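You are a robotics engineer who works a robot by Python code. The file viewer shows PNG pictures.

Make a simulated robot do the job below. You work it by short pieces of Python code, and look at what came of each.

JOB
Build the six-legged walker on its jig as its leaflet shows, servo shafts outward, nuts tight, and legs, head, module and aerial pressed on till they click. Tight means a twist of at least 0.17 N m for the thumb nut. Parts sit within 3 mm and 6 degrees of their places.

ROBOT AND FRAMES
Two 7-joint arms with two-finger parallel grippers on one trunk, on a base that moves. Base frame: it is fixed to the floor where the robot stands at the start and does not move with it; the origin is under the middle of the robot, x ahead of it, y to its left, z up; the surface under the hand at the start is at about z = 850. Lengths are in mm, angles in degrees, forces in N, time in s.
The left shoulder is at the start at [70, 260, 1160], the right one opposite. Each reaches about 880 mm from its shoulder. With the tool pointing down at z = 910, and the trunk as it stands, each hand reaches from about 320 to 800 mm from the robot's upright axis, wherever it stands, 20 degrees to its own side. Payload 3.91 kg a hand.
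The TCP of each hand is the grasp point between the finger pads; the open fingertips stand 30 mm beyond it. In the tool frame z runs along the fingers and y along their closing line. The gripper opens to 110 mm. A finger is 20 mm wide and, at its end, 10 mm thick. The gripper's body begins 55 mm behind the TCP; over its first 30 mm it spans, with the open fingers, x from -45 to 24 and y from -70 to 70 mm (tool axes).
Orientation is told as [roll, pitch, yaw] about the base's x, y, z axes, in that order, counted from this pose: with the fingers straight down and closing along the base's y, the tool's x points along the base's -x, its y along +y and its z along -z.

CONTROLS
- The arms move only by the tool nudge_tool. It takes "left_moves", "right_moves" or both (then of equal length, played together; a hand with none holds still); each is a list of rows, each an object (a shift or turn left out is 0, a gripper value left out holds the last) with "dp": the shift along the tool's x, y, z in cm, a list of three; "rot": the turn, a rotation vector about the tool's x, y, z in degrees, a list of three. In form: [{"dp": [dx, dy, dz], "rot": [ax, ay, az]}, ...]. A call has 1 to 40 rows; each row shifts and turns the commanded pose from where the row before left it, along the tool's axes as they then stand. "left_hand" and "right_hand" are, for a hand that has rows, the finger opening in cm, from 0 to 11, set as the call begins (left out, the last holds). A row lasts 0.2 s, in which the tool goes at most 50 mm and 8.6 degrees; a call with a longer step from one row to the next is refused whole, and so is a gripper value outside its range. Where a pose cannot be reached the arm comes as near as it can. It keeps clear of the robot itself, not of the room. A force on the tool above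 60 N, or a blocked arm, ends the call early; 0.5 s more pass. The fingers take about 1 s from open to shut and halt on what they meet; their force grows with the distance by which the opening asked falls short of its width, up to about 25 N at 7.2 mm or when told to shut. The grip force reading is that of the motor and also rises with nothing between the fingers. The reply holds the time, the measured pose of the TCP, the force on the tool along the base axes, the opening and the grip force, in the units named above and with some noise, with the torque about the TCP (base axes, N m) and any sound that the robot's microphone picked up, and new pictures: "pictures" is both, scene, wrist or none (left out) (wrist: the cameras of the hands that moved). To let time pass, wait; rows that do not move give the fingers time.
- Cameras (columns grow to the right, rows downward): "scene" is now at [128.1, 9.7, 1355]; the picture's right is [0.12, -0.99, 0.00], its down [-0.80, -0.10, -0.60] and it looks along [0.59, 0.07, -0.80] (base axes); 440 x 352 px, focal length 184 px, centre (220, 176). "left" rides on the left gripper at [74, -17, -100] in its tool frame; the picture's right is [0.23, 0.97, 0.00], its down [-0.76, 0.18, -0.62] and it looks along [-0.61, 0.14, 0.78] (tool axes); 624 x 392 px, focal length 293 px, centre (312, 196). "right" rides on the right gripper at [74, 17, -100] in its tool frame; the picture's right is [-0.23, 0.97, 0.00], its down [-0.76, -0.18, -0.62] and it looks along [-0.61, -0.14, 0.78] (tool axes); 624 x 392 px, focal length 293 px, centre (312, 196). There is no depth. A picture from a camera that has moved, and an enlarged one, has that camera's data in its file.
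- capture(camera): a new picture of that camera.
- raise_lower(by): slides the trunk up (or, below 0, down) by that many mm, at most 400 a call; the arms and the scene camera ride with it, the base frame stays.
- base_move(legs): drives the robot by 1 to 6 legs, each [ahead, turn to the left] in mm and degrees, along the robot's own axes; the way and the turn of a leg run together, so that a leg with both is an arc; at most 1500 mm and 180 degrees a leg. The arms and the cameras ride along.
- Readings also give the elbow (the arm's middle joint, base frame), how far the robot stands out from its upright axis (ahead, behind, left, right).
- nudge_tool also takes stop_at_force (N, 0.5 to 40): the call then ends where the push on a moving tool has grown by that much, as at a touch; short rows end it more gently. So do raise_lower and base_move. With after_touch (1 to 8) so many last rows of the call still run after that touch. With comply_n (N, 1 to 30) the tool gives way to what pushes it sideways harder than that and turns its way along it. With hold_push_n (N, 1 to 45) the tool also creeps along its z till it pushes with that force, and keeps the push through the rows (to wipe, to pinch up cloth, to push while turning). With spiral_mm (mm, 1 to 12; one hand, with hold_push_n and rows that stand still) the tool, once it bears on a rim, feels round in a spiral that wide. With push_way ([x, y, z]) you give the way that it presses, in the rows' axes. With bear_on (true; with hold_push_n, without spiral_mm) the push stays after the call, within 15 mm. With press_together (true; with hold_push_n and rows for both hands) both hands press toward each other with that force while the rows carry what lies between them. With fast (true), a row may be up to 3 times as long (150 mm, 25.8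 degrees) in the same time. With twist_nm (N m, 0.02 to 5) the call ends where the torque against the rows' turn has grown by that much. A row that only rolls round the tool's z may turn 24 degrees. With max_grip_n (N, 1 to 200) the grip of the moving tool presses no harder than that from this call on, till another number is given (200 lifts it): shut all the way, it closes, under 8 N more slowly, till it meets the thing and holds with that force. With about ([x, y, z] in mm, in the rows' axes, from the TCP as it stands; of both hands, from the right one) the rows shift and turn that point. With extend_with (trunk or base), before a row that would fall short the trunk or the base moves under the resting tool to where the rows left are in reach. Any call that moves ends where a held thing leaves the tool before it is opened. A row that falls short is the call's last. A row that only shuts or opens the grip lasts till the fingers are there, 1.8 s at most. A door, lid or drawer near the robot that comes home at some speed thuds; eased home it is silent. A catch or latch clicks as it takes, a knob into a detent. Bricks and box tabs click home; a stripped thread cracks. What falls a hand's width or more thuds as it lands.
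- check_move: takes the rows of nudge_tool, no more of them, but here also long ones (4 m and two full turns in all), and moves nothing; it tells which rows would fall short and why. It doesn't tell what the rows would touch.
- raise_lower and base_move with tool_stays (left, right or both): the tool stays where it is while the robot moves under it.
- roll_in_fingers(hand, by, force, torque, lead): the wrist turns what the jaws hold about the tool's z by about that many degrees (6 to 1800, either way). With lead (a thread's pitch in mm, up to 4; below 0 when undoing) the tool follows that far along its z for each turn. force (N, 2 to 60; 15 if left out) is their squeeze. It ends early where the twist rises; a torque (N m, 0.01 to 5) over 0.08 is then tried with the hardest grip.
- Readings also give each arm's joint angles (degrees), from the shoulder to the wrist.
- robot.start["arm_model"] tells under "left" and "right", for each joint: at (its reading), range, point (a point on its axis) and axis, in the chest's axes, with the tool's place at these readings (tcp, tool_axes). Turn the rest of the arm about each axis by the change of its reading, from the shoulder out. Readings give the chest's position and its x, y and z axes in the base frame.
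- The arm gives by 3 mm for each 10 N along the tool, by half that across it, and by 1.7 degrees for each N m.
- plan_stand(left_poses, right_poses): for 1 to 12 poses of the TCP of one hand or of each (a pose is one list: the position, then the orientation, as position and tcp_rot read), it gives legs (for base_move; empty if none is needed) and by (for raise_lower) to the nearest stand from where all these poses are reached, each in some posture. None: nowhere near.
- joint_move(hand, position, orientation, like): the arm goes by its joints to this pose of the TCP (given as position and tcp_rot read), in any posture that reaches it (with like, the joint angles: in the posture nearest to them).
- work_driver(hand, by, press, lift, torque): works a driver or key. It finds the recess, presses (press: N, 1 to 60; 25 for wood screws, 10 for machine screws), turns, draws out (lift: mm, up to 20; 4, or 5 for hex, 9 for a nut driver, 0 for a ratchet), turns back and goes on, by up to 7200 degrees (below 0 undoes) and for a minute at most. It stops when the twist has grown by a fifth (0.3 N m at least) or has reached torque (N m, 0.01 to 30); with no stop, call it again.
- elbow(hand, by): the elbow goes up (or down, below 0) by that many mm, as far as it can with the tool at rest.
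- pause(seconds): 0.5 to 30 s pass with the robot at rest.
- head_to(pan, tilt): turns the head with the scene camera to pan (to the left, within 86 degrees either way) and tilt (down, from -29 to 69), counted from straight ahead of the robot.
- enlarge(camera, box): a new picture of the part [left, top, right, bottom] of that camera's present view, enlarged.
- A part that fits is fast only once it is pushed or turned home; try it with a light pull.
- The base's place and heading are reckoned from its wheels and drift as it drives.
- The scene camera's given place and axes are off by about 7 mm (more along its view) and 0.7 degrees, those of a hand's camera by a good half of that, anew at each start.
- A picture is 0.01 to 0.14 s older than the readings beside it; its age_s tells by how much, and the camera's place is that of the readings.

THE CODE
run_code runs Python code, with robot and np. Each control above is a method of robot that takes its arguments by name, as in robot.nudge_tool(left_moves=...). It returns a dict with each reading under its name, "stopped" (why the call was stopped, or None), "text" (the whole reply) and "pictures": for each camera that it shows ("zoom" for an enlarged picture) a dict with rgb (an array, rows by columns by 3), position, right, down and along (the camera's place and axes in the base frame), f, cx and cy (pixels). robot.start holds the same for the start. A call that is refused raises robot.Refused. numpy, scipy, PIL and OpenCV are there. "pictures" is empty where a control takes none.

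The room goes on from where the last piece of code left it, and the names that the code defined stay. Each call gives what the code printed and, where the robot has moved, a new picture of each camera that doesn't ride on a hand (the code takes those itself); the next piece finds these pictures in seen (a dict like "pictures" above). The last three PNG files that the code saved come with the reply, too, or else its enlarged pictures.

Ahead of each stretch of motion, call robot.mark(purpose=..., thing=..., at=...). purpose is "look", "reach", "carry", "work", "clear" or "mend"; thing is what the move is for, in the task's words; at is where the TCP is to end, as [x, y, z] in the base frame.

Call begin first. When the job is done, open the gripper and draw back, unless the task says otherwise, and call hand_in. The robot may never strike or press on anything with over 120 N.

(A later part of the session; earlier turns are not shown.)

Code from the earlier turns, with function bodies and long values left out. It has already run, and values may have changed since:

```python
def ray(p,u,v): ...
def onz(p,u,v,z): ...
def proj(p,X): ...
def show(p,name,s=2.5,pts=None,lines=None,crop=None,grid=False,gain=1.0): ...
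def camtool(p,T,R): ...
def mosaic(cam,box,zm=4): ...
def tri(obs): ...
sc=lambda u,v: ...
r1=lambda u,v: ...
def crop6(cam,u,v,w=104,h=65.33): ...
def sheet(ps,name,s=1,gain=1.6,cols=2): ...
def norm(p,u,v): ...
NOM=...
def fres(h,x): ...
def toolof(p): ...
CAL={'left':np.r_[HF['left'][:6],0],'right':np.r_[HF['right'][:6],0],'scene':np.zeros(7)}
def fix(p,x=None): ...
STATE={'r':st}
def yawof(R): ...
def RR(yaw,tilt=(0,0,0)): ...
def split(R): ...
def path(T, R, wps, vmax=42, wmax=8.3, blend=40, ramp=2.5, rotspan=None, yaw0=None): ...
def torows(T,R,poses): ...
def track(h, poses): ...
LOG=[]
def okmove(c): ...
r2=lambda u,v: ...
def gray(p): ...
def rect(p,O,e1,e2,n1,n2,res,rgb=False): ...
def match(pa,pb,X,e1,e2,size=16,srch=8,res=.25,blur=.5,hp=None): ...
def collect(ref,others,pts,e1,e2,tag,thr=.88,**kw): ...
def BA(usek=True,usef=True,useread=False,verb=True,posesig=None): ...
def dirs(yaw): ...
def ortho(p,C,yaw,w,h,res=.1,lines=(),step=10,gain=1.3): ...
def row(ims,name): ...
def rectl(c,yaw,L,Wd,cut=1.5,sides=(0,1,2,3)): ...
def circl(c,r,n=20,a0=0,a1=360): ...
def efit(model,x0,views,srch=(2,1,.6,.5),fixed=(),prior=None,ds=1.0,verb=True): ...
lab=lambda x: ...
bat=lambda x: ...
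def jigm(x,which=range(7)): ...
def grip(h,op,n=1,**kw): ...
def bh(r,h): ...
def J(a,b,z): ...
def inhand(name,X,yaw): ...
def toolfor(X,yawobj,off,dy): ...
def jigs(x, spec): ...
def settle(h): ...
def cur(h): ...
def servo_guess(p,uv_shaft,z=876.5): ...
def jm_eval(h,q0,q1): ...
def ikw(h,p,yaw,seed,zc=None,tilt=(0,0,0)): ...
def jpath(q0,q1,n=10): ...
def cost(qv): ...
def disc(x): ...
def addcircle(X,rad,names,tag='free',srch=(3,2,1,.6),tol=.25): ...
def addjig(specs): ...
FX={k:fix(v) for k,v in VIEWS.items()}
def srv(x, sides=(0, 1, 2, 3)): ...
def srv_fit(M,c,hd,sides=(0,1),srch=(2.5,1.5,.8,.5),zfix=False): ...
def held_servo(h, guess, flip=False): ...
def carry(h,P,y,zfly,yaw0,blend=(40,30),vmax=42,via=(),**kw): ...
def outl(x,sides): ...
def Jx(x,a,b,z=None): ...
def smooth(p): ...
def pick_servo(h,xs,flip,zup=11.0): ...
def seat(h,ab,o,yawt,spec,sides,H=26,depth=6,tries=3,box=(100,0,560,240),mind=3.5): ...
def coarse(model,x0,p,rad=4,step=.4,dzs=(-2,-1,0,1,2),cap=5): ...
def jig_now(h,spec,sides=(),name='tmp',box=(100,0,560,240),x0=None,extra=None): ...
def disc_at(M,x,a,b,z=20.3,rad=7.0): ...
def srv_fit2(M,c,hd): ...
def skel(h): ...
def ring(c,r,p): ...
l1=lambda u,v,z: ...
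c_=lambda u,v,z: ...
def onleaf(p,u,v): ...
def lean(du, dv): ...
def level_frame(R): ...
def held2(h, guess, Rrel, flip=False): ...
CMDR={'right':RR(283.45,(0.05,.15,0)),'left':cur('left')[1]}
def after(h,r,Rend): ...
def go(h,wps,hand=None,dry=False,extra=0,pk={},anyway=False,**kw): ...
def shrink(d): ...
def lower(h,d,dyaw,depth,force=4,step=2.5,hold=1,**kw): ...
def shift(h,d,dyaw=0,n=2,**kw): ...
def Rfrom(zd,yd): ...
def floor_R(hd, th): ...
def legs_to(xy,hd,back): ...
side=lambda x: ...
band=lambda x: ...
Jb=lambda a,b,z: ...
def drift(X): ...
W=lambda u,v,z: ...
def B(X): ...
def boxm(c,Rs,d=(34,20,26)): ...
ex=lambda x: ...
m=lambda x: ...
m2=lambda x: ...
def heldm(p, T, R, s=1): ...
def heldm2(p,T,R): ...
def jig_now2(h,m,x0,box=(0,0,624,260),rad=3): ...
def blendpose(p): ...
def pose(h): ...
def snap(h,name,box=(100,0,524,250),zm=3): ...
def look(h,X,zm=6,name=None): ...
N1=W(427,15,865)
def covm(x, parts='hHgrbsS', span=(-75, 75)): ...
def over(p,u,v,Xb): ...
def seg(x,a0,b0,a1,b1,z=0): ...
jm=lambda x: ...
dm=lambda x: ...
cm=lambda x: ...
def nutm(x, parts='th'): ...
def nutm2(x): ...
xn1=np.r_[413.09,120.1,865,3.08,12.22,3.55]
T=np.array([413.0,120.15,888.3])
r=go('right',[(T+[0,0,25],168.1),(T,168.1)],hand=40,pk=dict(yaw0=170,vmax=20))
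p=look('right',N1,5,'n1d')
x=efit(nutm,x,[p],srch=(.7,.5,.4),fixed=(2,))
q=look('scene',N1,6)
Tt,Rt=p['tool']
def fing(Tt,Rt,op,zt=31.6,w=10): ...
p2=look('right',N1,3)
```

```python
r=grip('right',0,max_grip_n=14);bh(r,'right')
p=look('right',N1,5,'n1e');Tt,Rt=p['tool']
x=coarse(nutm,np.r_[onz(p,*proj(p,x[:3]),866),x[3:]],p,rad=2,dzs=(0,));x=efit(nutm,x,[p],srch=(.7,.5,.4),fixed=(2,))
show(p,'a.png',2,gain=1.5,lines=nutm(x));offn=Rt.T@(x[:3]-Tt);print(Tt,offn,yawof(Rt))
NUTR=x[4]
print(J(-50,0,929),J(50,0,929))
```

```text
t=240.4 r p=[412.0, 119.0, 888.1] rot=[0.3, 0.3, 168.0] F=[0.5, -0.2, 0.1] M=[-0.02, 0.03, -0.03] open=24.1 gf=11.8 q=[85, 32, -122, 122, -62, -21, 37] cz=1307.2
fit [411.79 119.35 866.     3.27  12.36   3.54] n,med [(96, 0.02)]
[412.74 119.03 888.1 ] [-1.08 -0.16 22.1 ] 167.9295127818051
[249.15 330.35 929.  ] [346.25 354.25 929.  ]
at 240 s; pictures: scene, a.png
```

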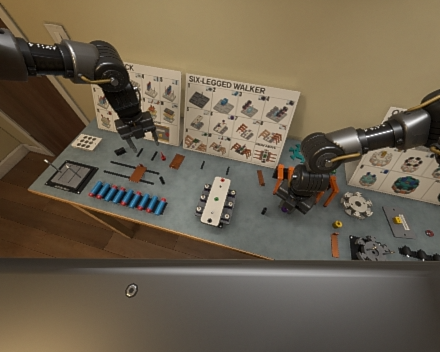

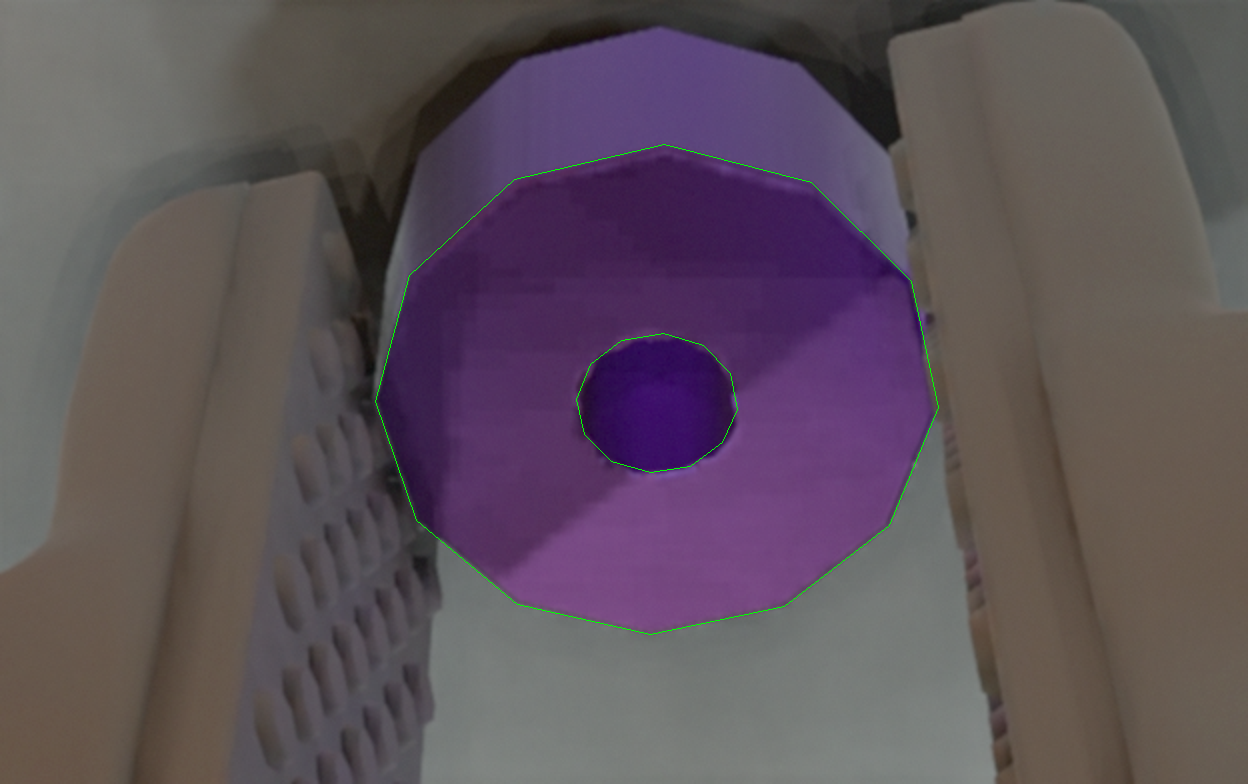

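```python
offn=np.array([-1.5,-.16,22.8])
P1=J(50,0,929)
yw=235
T=P1+[0,0,28+17]-RR(yw)@offn
T0=cur('right')[0]
robot.mark(purpose='carry',thing='first thumb nut',at=(T-[0,0,33]).tolist())
wps=[(T0+[0,0,75],172),(np.r_[T0[:2]*.6+T[:2]*.4,1003],200),(T,yw)]
go('right',wps,dry=True,pk=dict(yaw0=168,vmax=32,blend=45))
r=go('right',wps,pk=dict(yaw0=168,vmax=32,blend=45));bh(r,'right')
M=snap('right','R15',box=(150,0,480,240),zm=3)
show(M,'a.png',1.2,gain=1.3,lines=circl(P1,3)+circl(J(50,0,920.5),3.66)+circl(J(78,0,920.5),8)+circl(J(0,0,920.5),8))
```

```text
13 rows; ik err 0.0 end [ 103.   -4. -118.  104.  -59.    6.  -10.] minmarg [ 66.  19.  25.  13.  20.  94. 133.]
every row is in reach
t=243.5 r p=[346.9, 357.0, 994.9] rot=[-0.2, 0.1, -125.0] F=[0.3, 0.4, 0.3] M=[-0.03, -0.02, 0.02] open=24.3 gf=14.7 q=[99, -3, -112, 102, -66, 4, -12] cz=1307.6
at 243 s; pictures: scene, a.png
```

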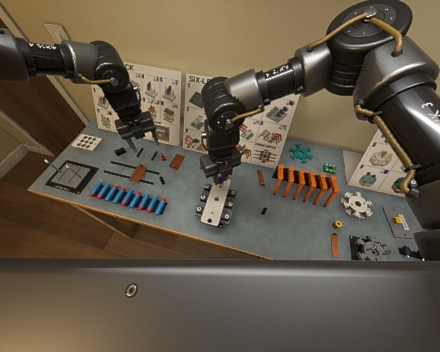

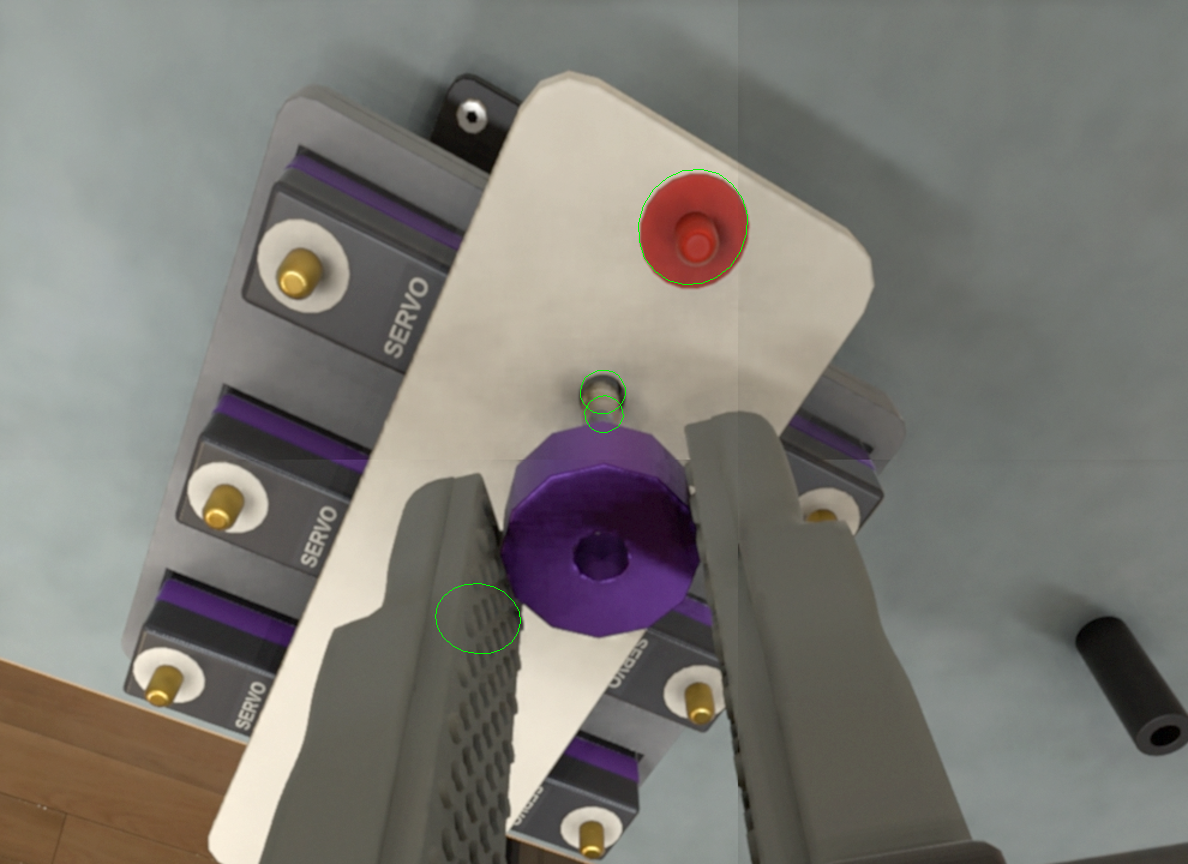

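```python
p=look('right',J(52,0,935),6,'P1z');Tt,Rt=p['tool']
show(p,'a.png',2,gain=1.2)
SL=fix(mosaic('scene',(262,150,350,215),6));SL['cam']='scene';show(SL,'b.png',2.4,gain=1.3)
q=look('scene',J(55,0,940),6,'SP1');show(q,'c.png',2.4,gain=1.3)
xcov=np.r_[J(0,0,920.5),13.82,57.87,3.66,8.03,78.1]
m=lambda x:covm(x,'rsS',span=(55,78))+covm(x,'S',span=(-60,50))
xcov=coarse(m,xcov,M,rad=2);xcov=efit(m,xcov,[M],srch=(.7,.5,.4),fixed=(4,5,6,7))
```

```text
fit [297.53 342.85 922.87  13.52  57.87   3.66   8.03  78.1 ] n,med [(203, 0.05)]
at 243 s; pictures: a.png, b.png, c.png
```

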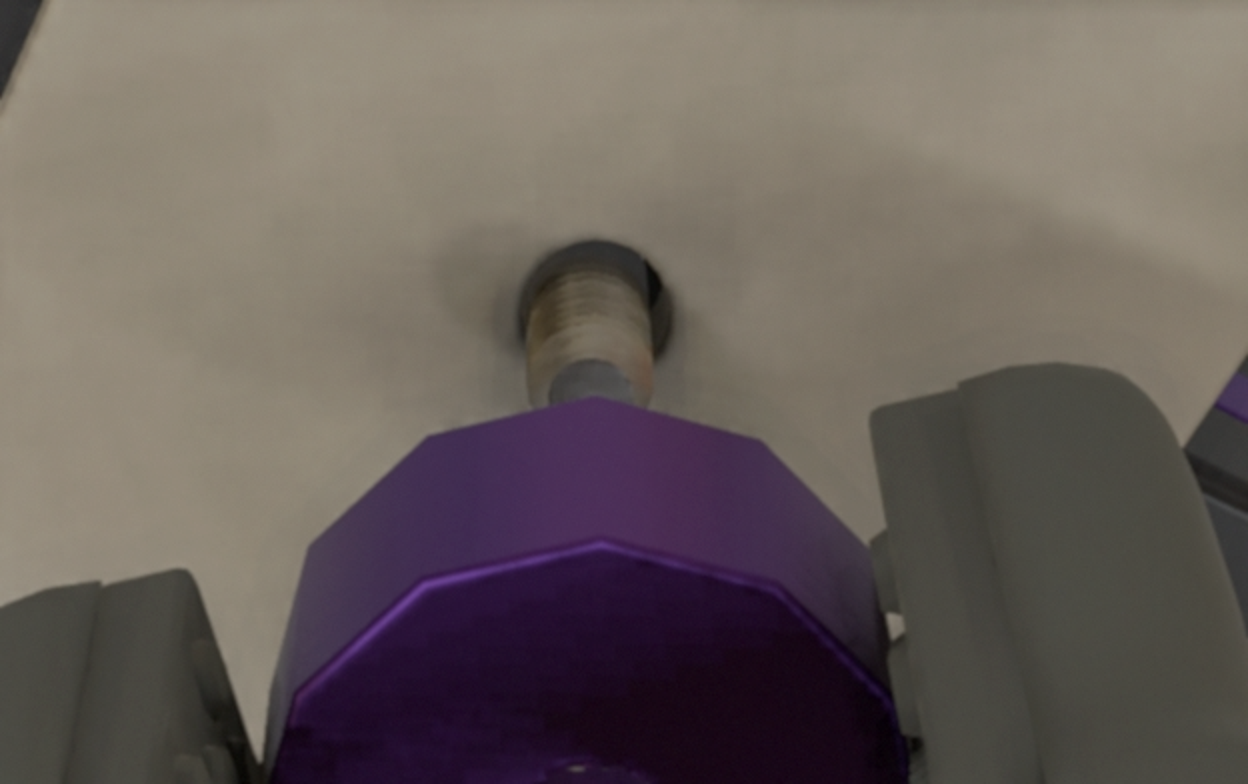

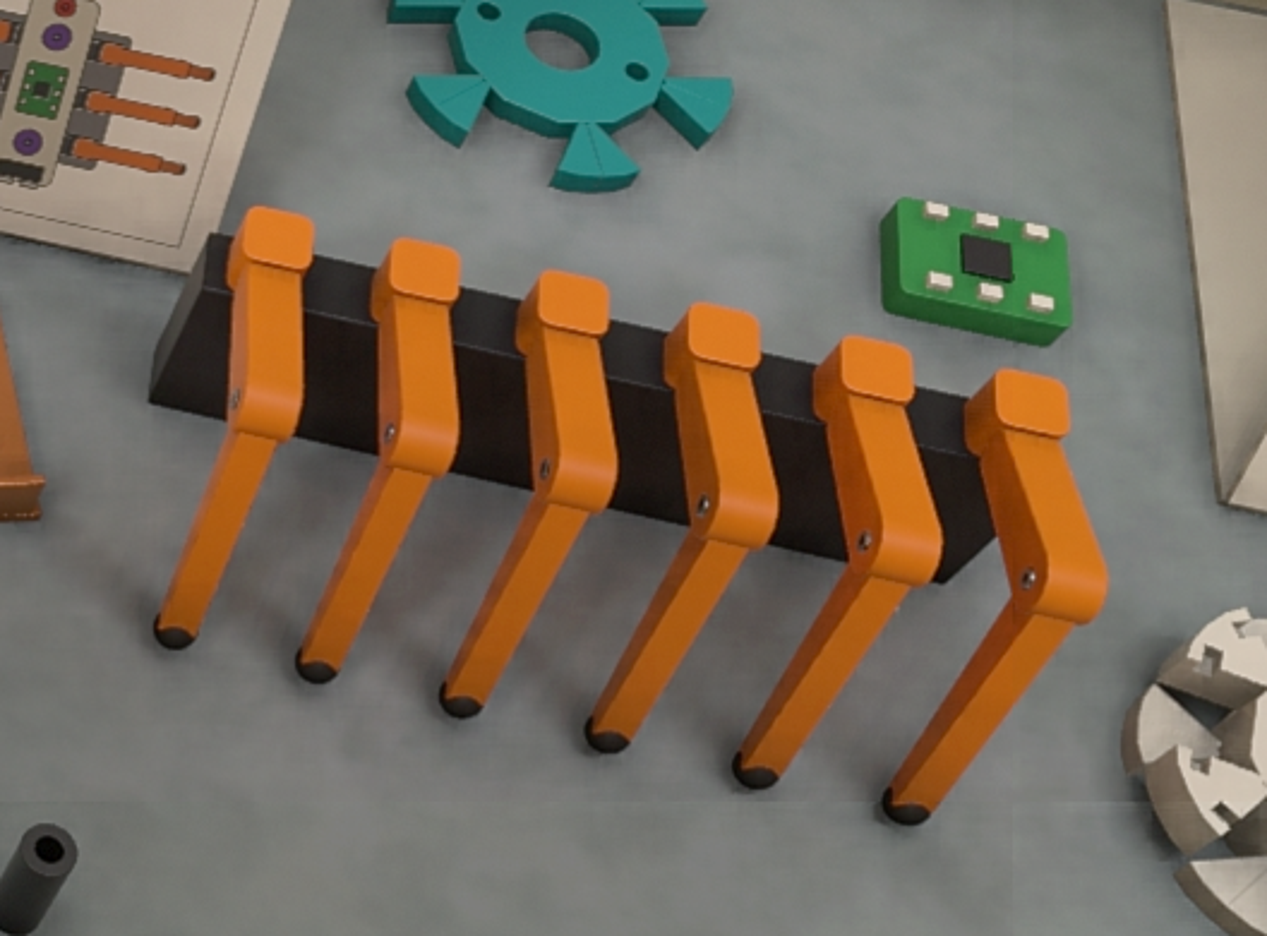

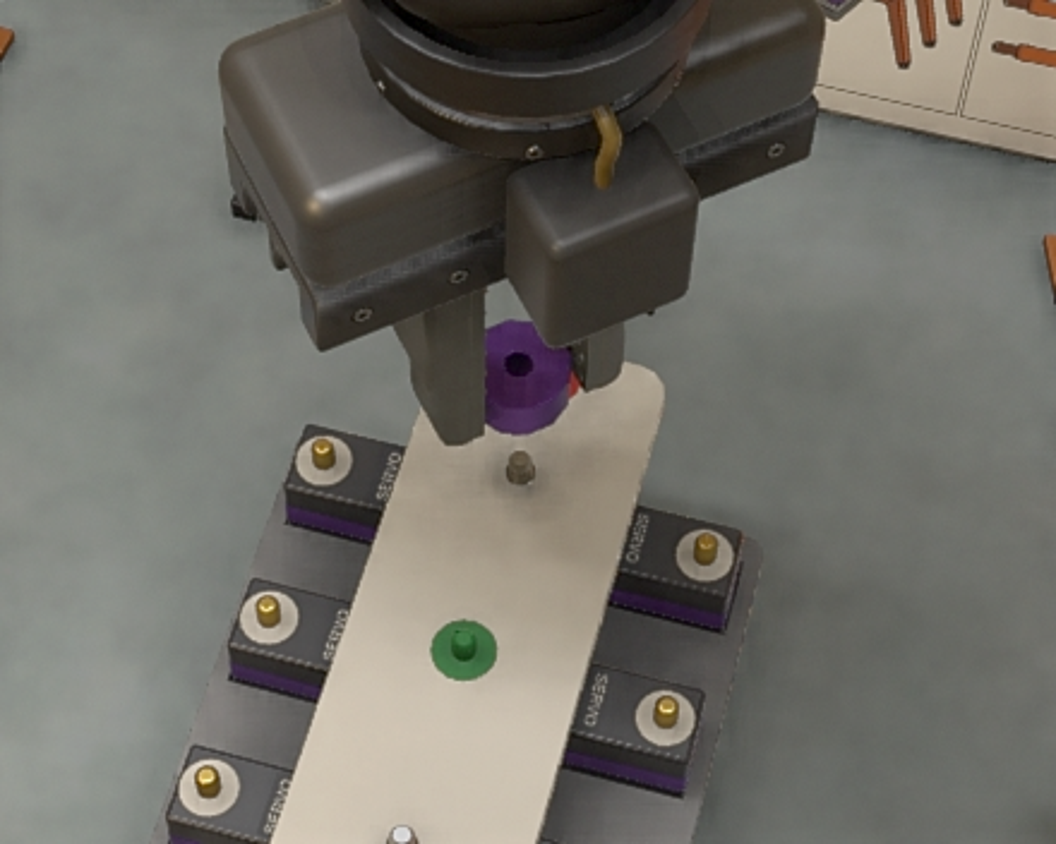

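```python
pn=look('right',Tt+Rt@offn,5,'n1f')
xx=np.r_[Tt+Rt@offn,3.27+235-168,12.45,3.55]
xx=coarse(nutm,xx,pn,rad=2,dzs=(0,));xx=efit(nutm,xx,[pn],srch=(.7,.5,.4),fixed=(2,))
print('nut in tool',Rt.T@(xx[:3]-Tt))
show(q,'c.png',8,gain=1.3,crop=(170,120,270,220))
Xn,e=tri([(pn,*proj(pn,xx[:3])),(q,518.5/2.4,363.5/2.4)]);print(Xn,e,Rt.T@(Xn-Tt))
Xp,e=tri([(p,591/2,394/2),(q,519.5/2.4,458.5/2.4)]);print(Xp,e)
Xh,e=tri([(p,596/2,312/2),(q,520.5/2.4,471/2.4)]);print(Xh,e)
pr=look('right',J(78,0,925),6,'redz')
show(pr,'b.png',2,gain=1.2)
show(p,'a.png',4,gain=1.2,crop=(220,80,380,230),lines=circl(Xp,2)+circl(Xp-[0,0,1],3)+circl([Xp[0],Xp[1],Xh[2]],3)+circl(Xh,3.66))
```

```text
fit [346.13 355.57 972.46  70.1   12.33   3.54] n,med [(96, 0.07)]
nut in tool [-1.56 -0.27 22.8 ]
[346.63 355.94 973.49] [0.07 0.07] [-0.97 -0.08 21.77]
[345.8  354.57 930.94] [0.07 0.07]
[346.58 354.71 923.23] [0.01 0.01]
at 243 s; pictures: c.png, b.png, a.png
```

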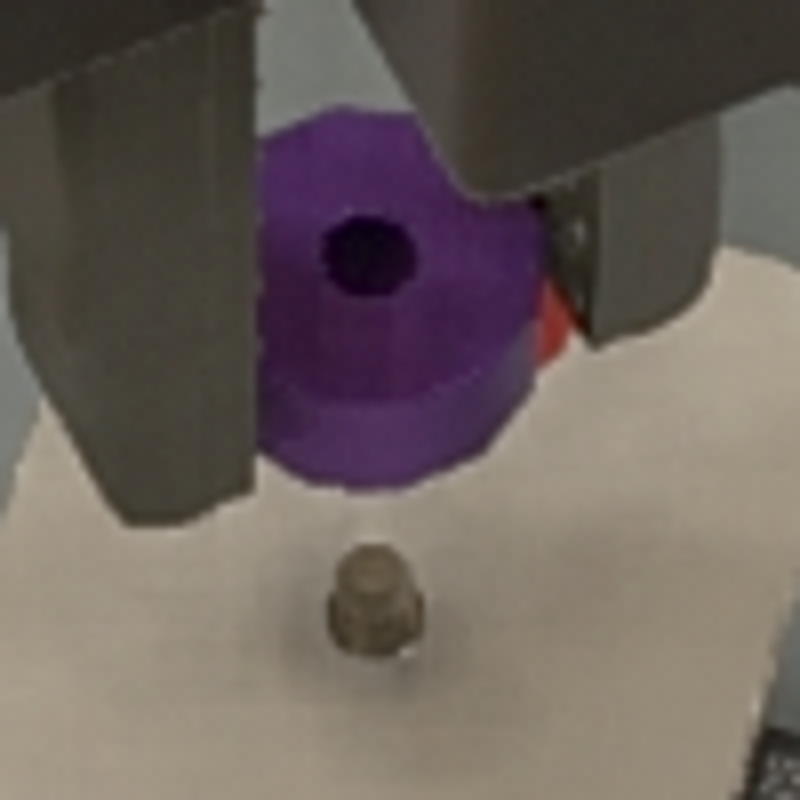

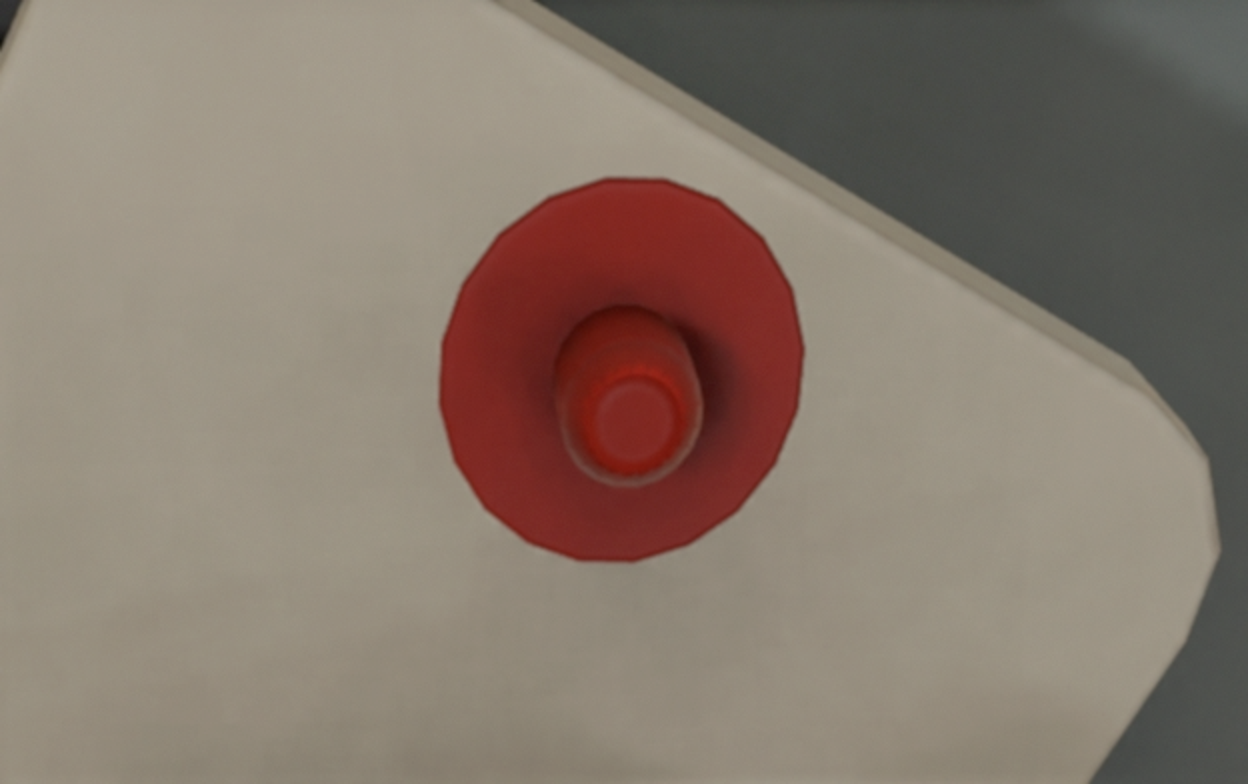

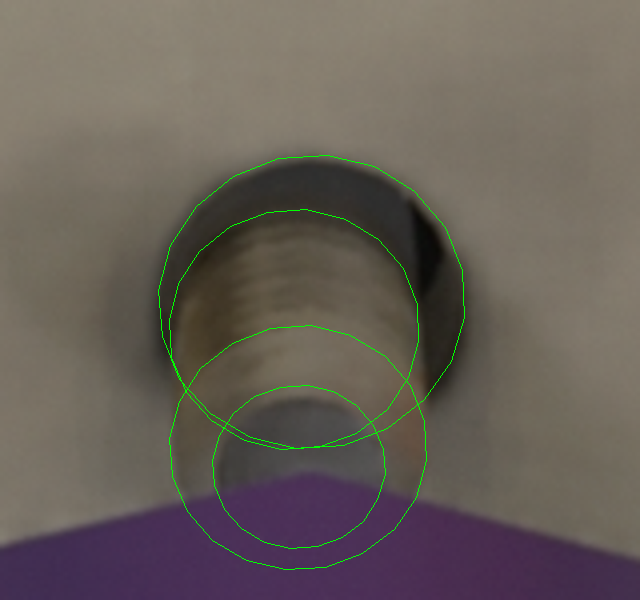

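```python
mc=lambda x:covm(x,'rsS',span=(55,78))+covm(x,'S',span=(-20,50))
xcov=efit(mc,xcov,[M],srch=(.5,.4),fixed=(4,5,6,7))
e1,e2=dirs(xcov[3]);Xp2=onz(p,591/2,397/2,xcov[2]+8);relp=np.array([(Xp2-xcov[:3])@e1,(Xp2-xcov[:3])@e2]);print(Xp2,relp)
r=shift('right',[-.85,-1.45,-22],n=3)
M2=snap('right','R16',box=(150,0,480,240),zm=3);Tt,Rt=M2['tool']
xc2=coarse(mc,xcov,M2,rad=2);xc2=efit(mc,xc2,[M2],srch=(.7,.5,.4),fixed=(4,5,6,7))
show(M2,'a.png',1.2,gain=1.3,lines=mc(xc2))
print('post',Jx(xc2,*relp,8),'nut',Tt+Rt@[-.97,-.08,21.77+17])
q=look('scene',J(50,0,940),6,'SP2');show(q,'c.png',8,gain=1.3,crop=(170,120,270,220))
```

```text
fit [297.53 342.86 922.87  13.52  57.87   3.66   8.03  78.1 ] n,med [(162, 0.05)]
[345.71 354.39 930.87] [49.54 -0.05]
t=244.4 r p=[347.0, 354.8, 974.8] rot=[-0.2, 0.1, -125.0] F=[-1.5, -0.1, 0.6] M=[-0.02, 0.0, 0.03] open=24.3 gf=15.2 q=[96, -3, -114, 101, -65, 2, -13] cz=1307.6
fit [297.65 342.43 922.86  13.45  57.87   3.66   8.03  78.1 ] n,med [(161, 0.06)]
post [345.84 353.9  930.86] nut [347.22 354.31 935.79]
at 244 s; pictures: scene, a.png, c.png
```

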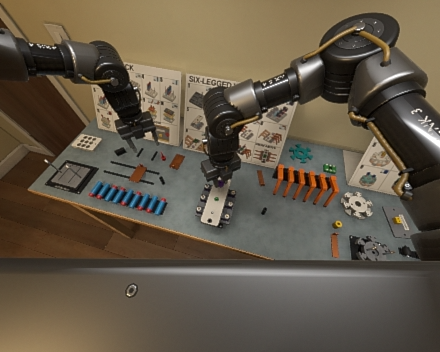

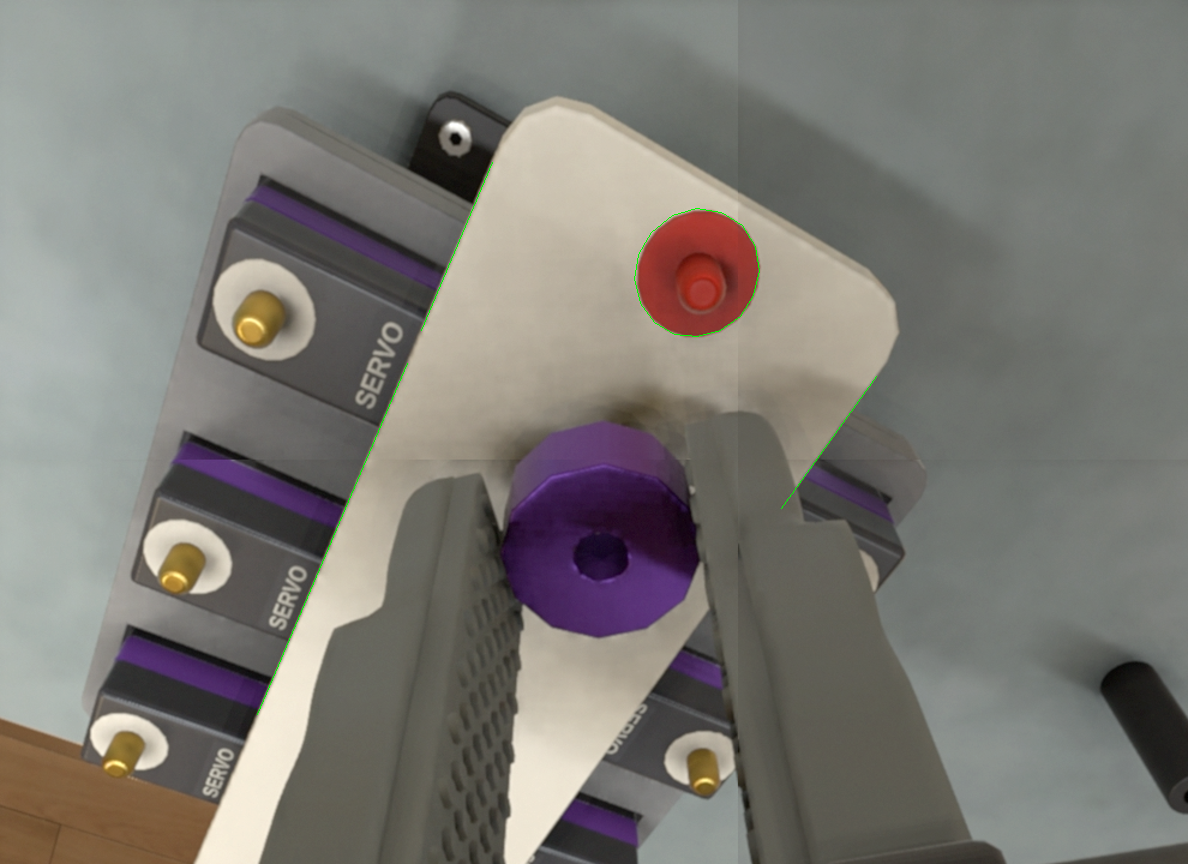

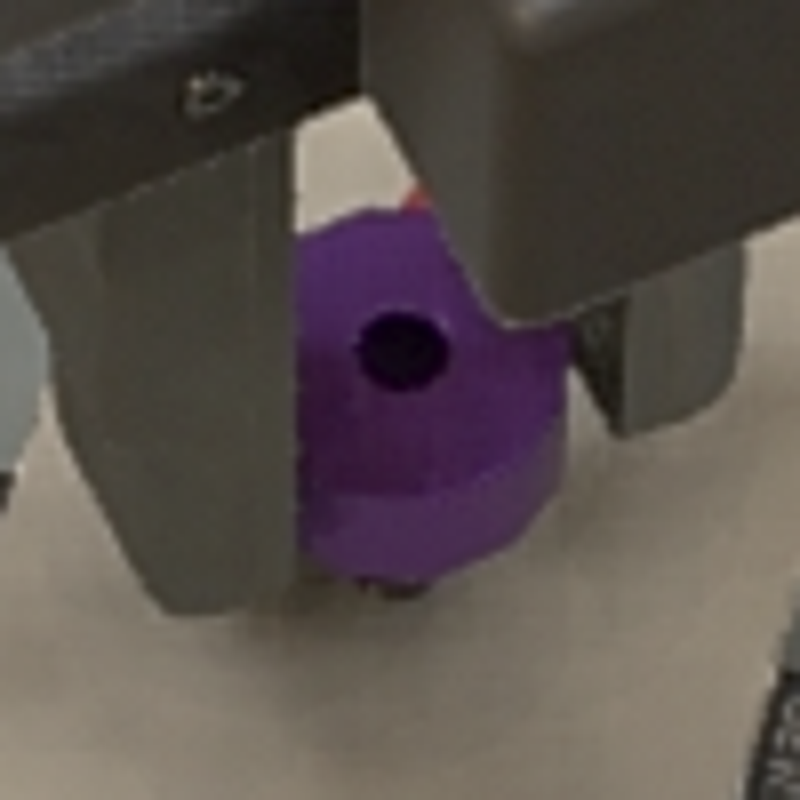

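```python
r=lower('right',[-1.38,-.41],0,14,force=3.5,step=2)
def nutcheck(name,xc0,mc):
    M2=snap('right',name,box=(150,0,480,240),zm=3);Tt,Rt=M2['tool']
    xc2=coarse(mc,xc0,M2,rad=2);xc2=efit(mc,xc2,[M2],srch=(.7,.5,.4),fixed=(4,5,6,7))
    return M2,xc2
M2,xc2=nutcheck('R17',xc2,mc);Tt,Rt=M2['tool']
xx=np.r_[Tt+Rt@[-.97,-.08,21.77],70.1,12.25,3.5];xx=coarse(nutm,xx,M2,rad=2,dzs=(0,));xx=efit(nutm,xx,[M2],srch=(.7,.5,.4),fixed=(2,))
show(M2,'a.png',1.2,gain=1.3,lines=mc(xc2)+nutm(xx))
print('post',Jx(xc2,*relp,8),'nut bottom',Tt+Rt@[-.97,-.08,21.77+17],Rt.T@(xx[:3]-Tt))
```

```text
t=246.5 r p=[347.0, 354.3, 963.2] rot=[-0.1, 0.1, -125.0] F=[-0.6, 0.2, 0.6] M=[-0.03, -0.03, 0.0] open=24.3 gf=14.6 q=[95, -3, -114, 100, -65, 1, -13] cz=1307.6 stopped in row 8 (right hand): the force on the tool changed by as much as was asked; the commanded pose now lies on the row's line, as far along as the tool got
fit [298.03 341.48 920.3   13.16  57.87   3.66   8.03  78.1 ] n,med [(163, 0.07)]
fit [346.63 353.49 941.63  70.48  12.27   3.44] n,med [(92, 0.07)]
post [346.28 352.71 928.3 ] nut bottom [346.6  353.37 924.63] [-0.88 -0.12 21.77]
at 247 s; pictures: scene, a.png
```

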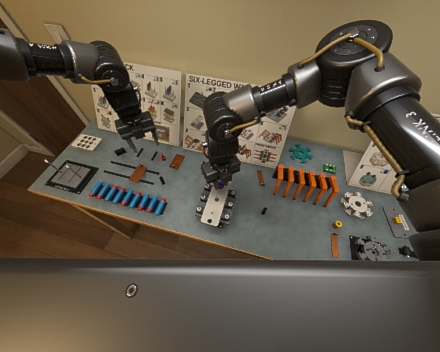

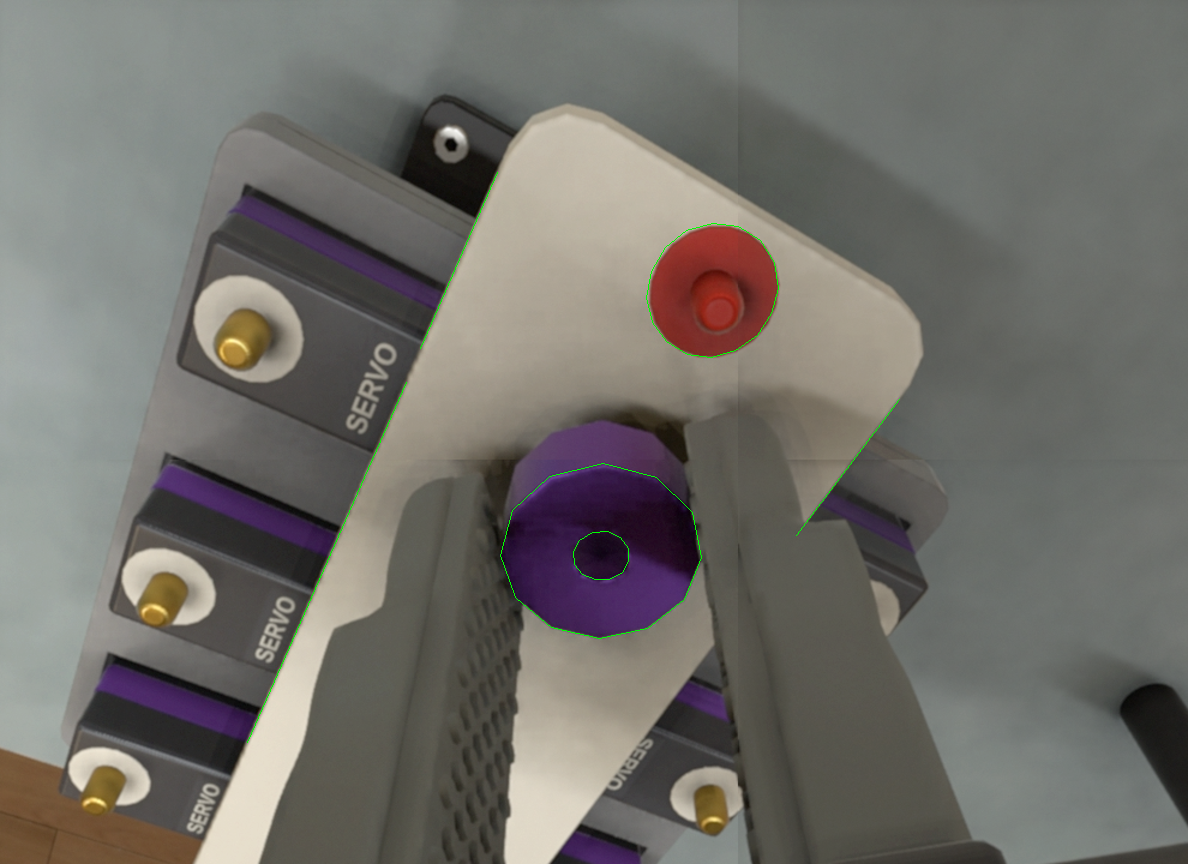

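```python
robot.mark(purpose='work',thing='first thumb nut',at=(Tt-[0,0,4]).tolist())
r=robot.roll_in_fingers(hand='right',by=360,force=15,lead=1.0,torque=0.22);STATE['r']=r;LOG.append(r);bh(r,'right');CMDR['right']=cur('right')[1]
M2=snap('right','R18',box=(150,0,480,240),zm=3);Tt,Rt=M2['tool']
show(M2,'a.png',1.2,gain=1.3,lines=mc(xc2))
q=look('scene',J(50,0,940),6,'SP3');show(q,'c.png',4,gain=1.3,crop=(120,70,320,270))
```

```text
t=272.1 r p=[346.7, 355.9, 962.4] rot=[0.3, 0.1, -125.4] F=[0.1, 0.0, 0.2] M=[-0.04, 0.02, 0.03] open=38.0 gf=0.2 q=[92, -2, -109, 100, -71, -2, -15] cz=1307.6 fingers rolled: 360.0 strokes: 4
at 272 s; pictures: scene, a.png, c.png
```

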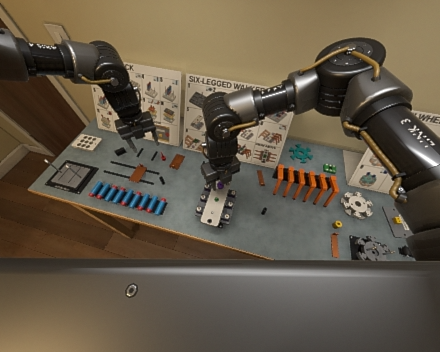

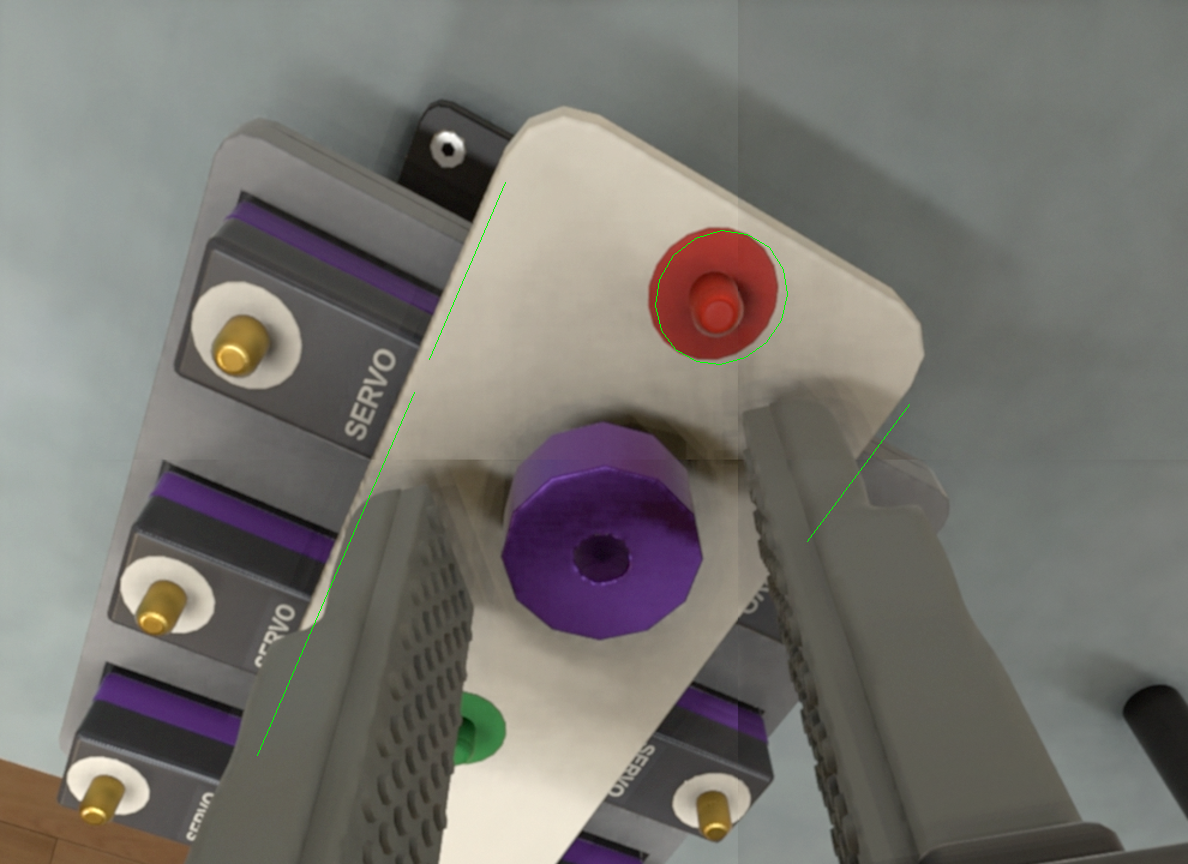

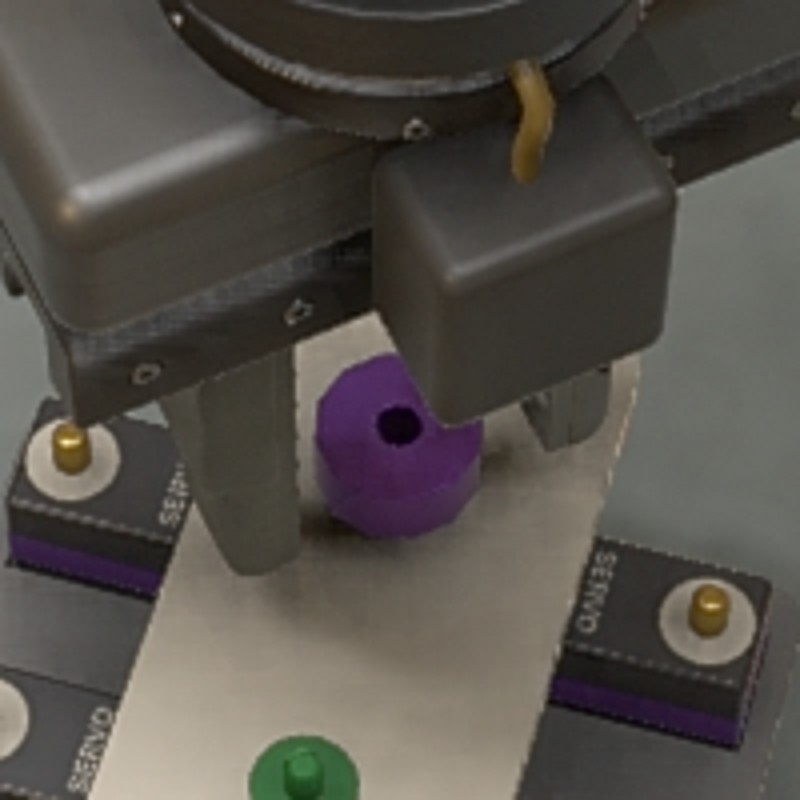

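```python
def nutrel(M,xc0,mc,relp,ang):
    x=coarse(mc,xc0,M,rad=2);x=efit(mc,x,[M],srch=(.7,.5,.4),fixed=(4,5,6,7),verb=False)
    Tt,Rt=M['tool'];xx=np.r_[Tt+Rt@[-.97,-.08,21.77],ang,12.25,3.5];xx=coarse(nutm,xx,M,rad=2,dzs=(0,));xx=efit(nutm,xx,[M],srch=(.7,.5,.4),fixed=(2,),verb=False)
    P=Jx(x,*relp,0);o,d=ray(M,*proj(M,xx[:3]));s_=np.linalg.lstsq(d[:2,None],(P-o)[:2],rcond=None)[0][0];X=o+d*s_
    print('cover z %.2f tcp above cover %.2f nut top above cover %.2f'%(x[2],Tt[2]-x[2],X[2]-x[2]),'lat',(X-P)[:2],'post in tool',Rt.T@(P-Tt),'ang',xx[3].round(1),'r',(xx[4]*(o[2]-X[2])/(o[2]-xx[2])).round(2))
    return x,xx
mc2=lambda x:covm(x,'rsS',span=(58,78))+covm(x,'S',span=(25,50))+covm(x,'s',span=(-40,0))
for n in('R17','R18'): x,xx=nutrel(FX[n],xc2,mc2,relp,70)
show(FX['R18'],'a.png',1.2,gain=1.3,lines=mc2(x)+nutm(xx))
for n in ('SP2','SP3'): print(FX[n]['position'])
```

```text
cover z 920.20 tcp above cover 43.20 nut top above cover 20.08 lat [-0.22  0.24] post in tool [-1.72  0.03 43.2 ] ang 70.4 r 12.42
cover z 920.47 tcp above cover 41.75 nut top above cover 19.27 lat [-0.14  0.15] post in tool [-1.68 -0.05 41.75] ang 69.5 r 12.39
[  71.02  208.28 1495.52]
[  70.92  208.18 1495.52]
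at 272 s; pictures: a.png
```

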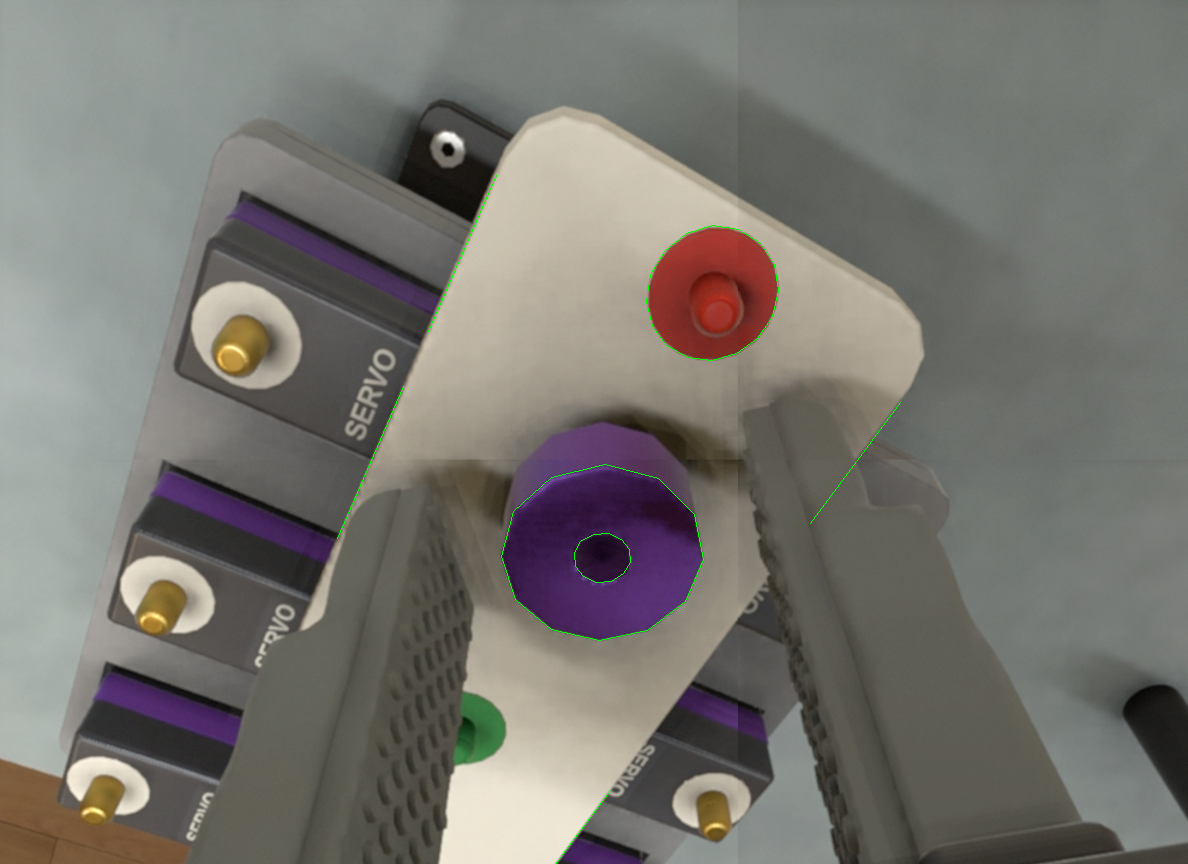

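```python
Tt,Rt=cur('right')
r=shift('right',Rt@[-1.3,0,-1.2],n=1)
r=robot.roll_in_fingers(hand='right',by=1440,force=15,lead=1.0,torque=0.25);STATE['r']=r;LOG.append(r);bh(r,'right');CMDR['right']=cur('right')[1]
M2=snap('right','R19',box=(150,0,480,240),zm=3);Tt,Rt=M2['tool']
x,xx=nutrel(M2,xc2,mc2,relp,70)
show(M2,'a.png',1.2,gain=1.3,lines=mc2(x)+nutm(xx))
```

```text
t=272.8 r p=[346.1, 353.9, 962.1] rot=[0.3, 0.1, -125.4] F=[0.2, -0.1, -0.4] M=[0.01, 0.02, 0.01] open=38.0 gf=0.1 q=[92, -2, -109, 100, -71, -2, -14] cz=1307.6
t=331.8 r p=[346.3, 354.9, 958.1] rot=[-0.5, -0.2, 64.0] F=[0.0, 0.3, -0.2] M=[-0.01, 0.01, 0.0] open=38.2 gf=0.0 q=[84, 0, -98, 98, -83, -8, 153] cz=1303.2 fingers rolled: 1070.0 strokes: 7
cover z 919.84 tcp above cover 38.61 nut top above cover 17.69 lat [-0.13  0.1 ] post in tool [ 0.25 -0.1  38.61] ang 79.9 r 12.28
at 332 s; pictures: scene, a.png
```

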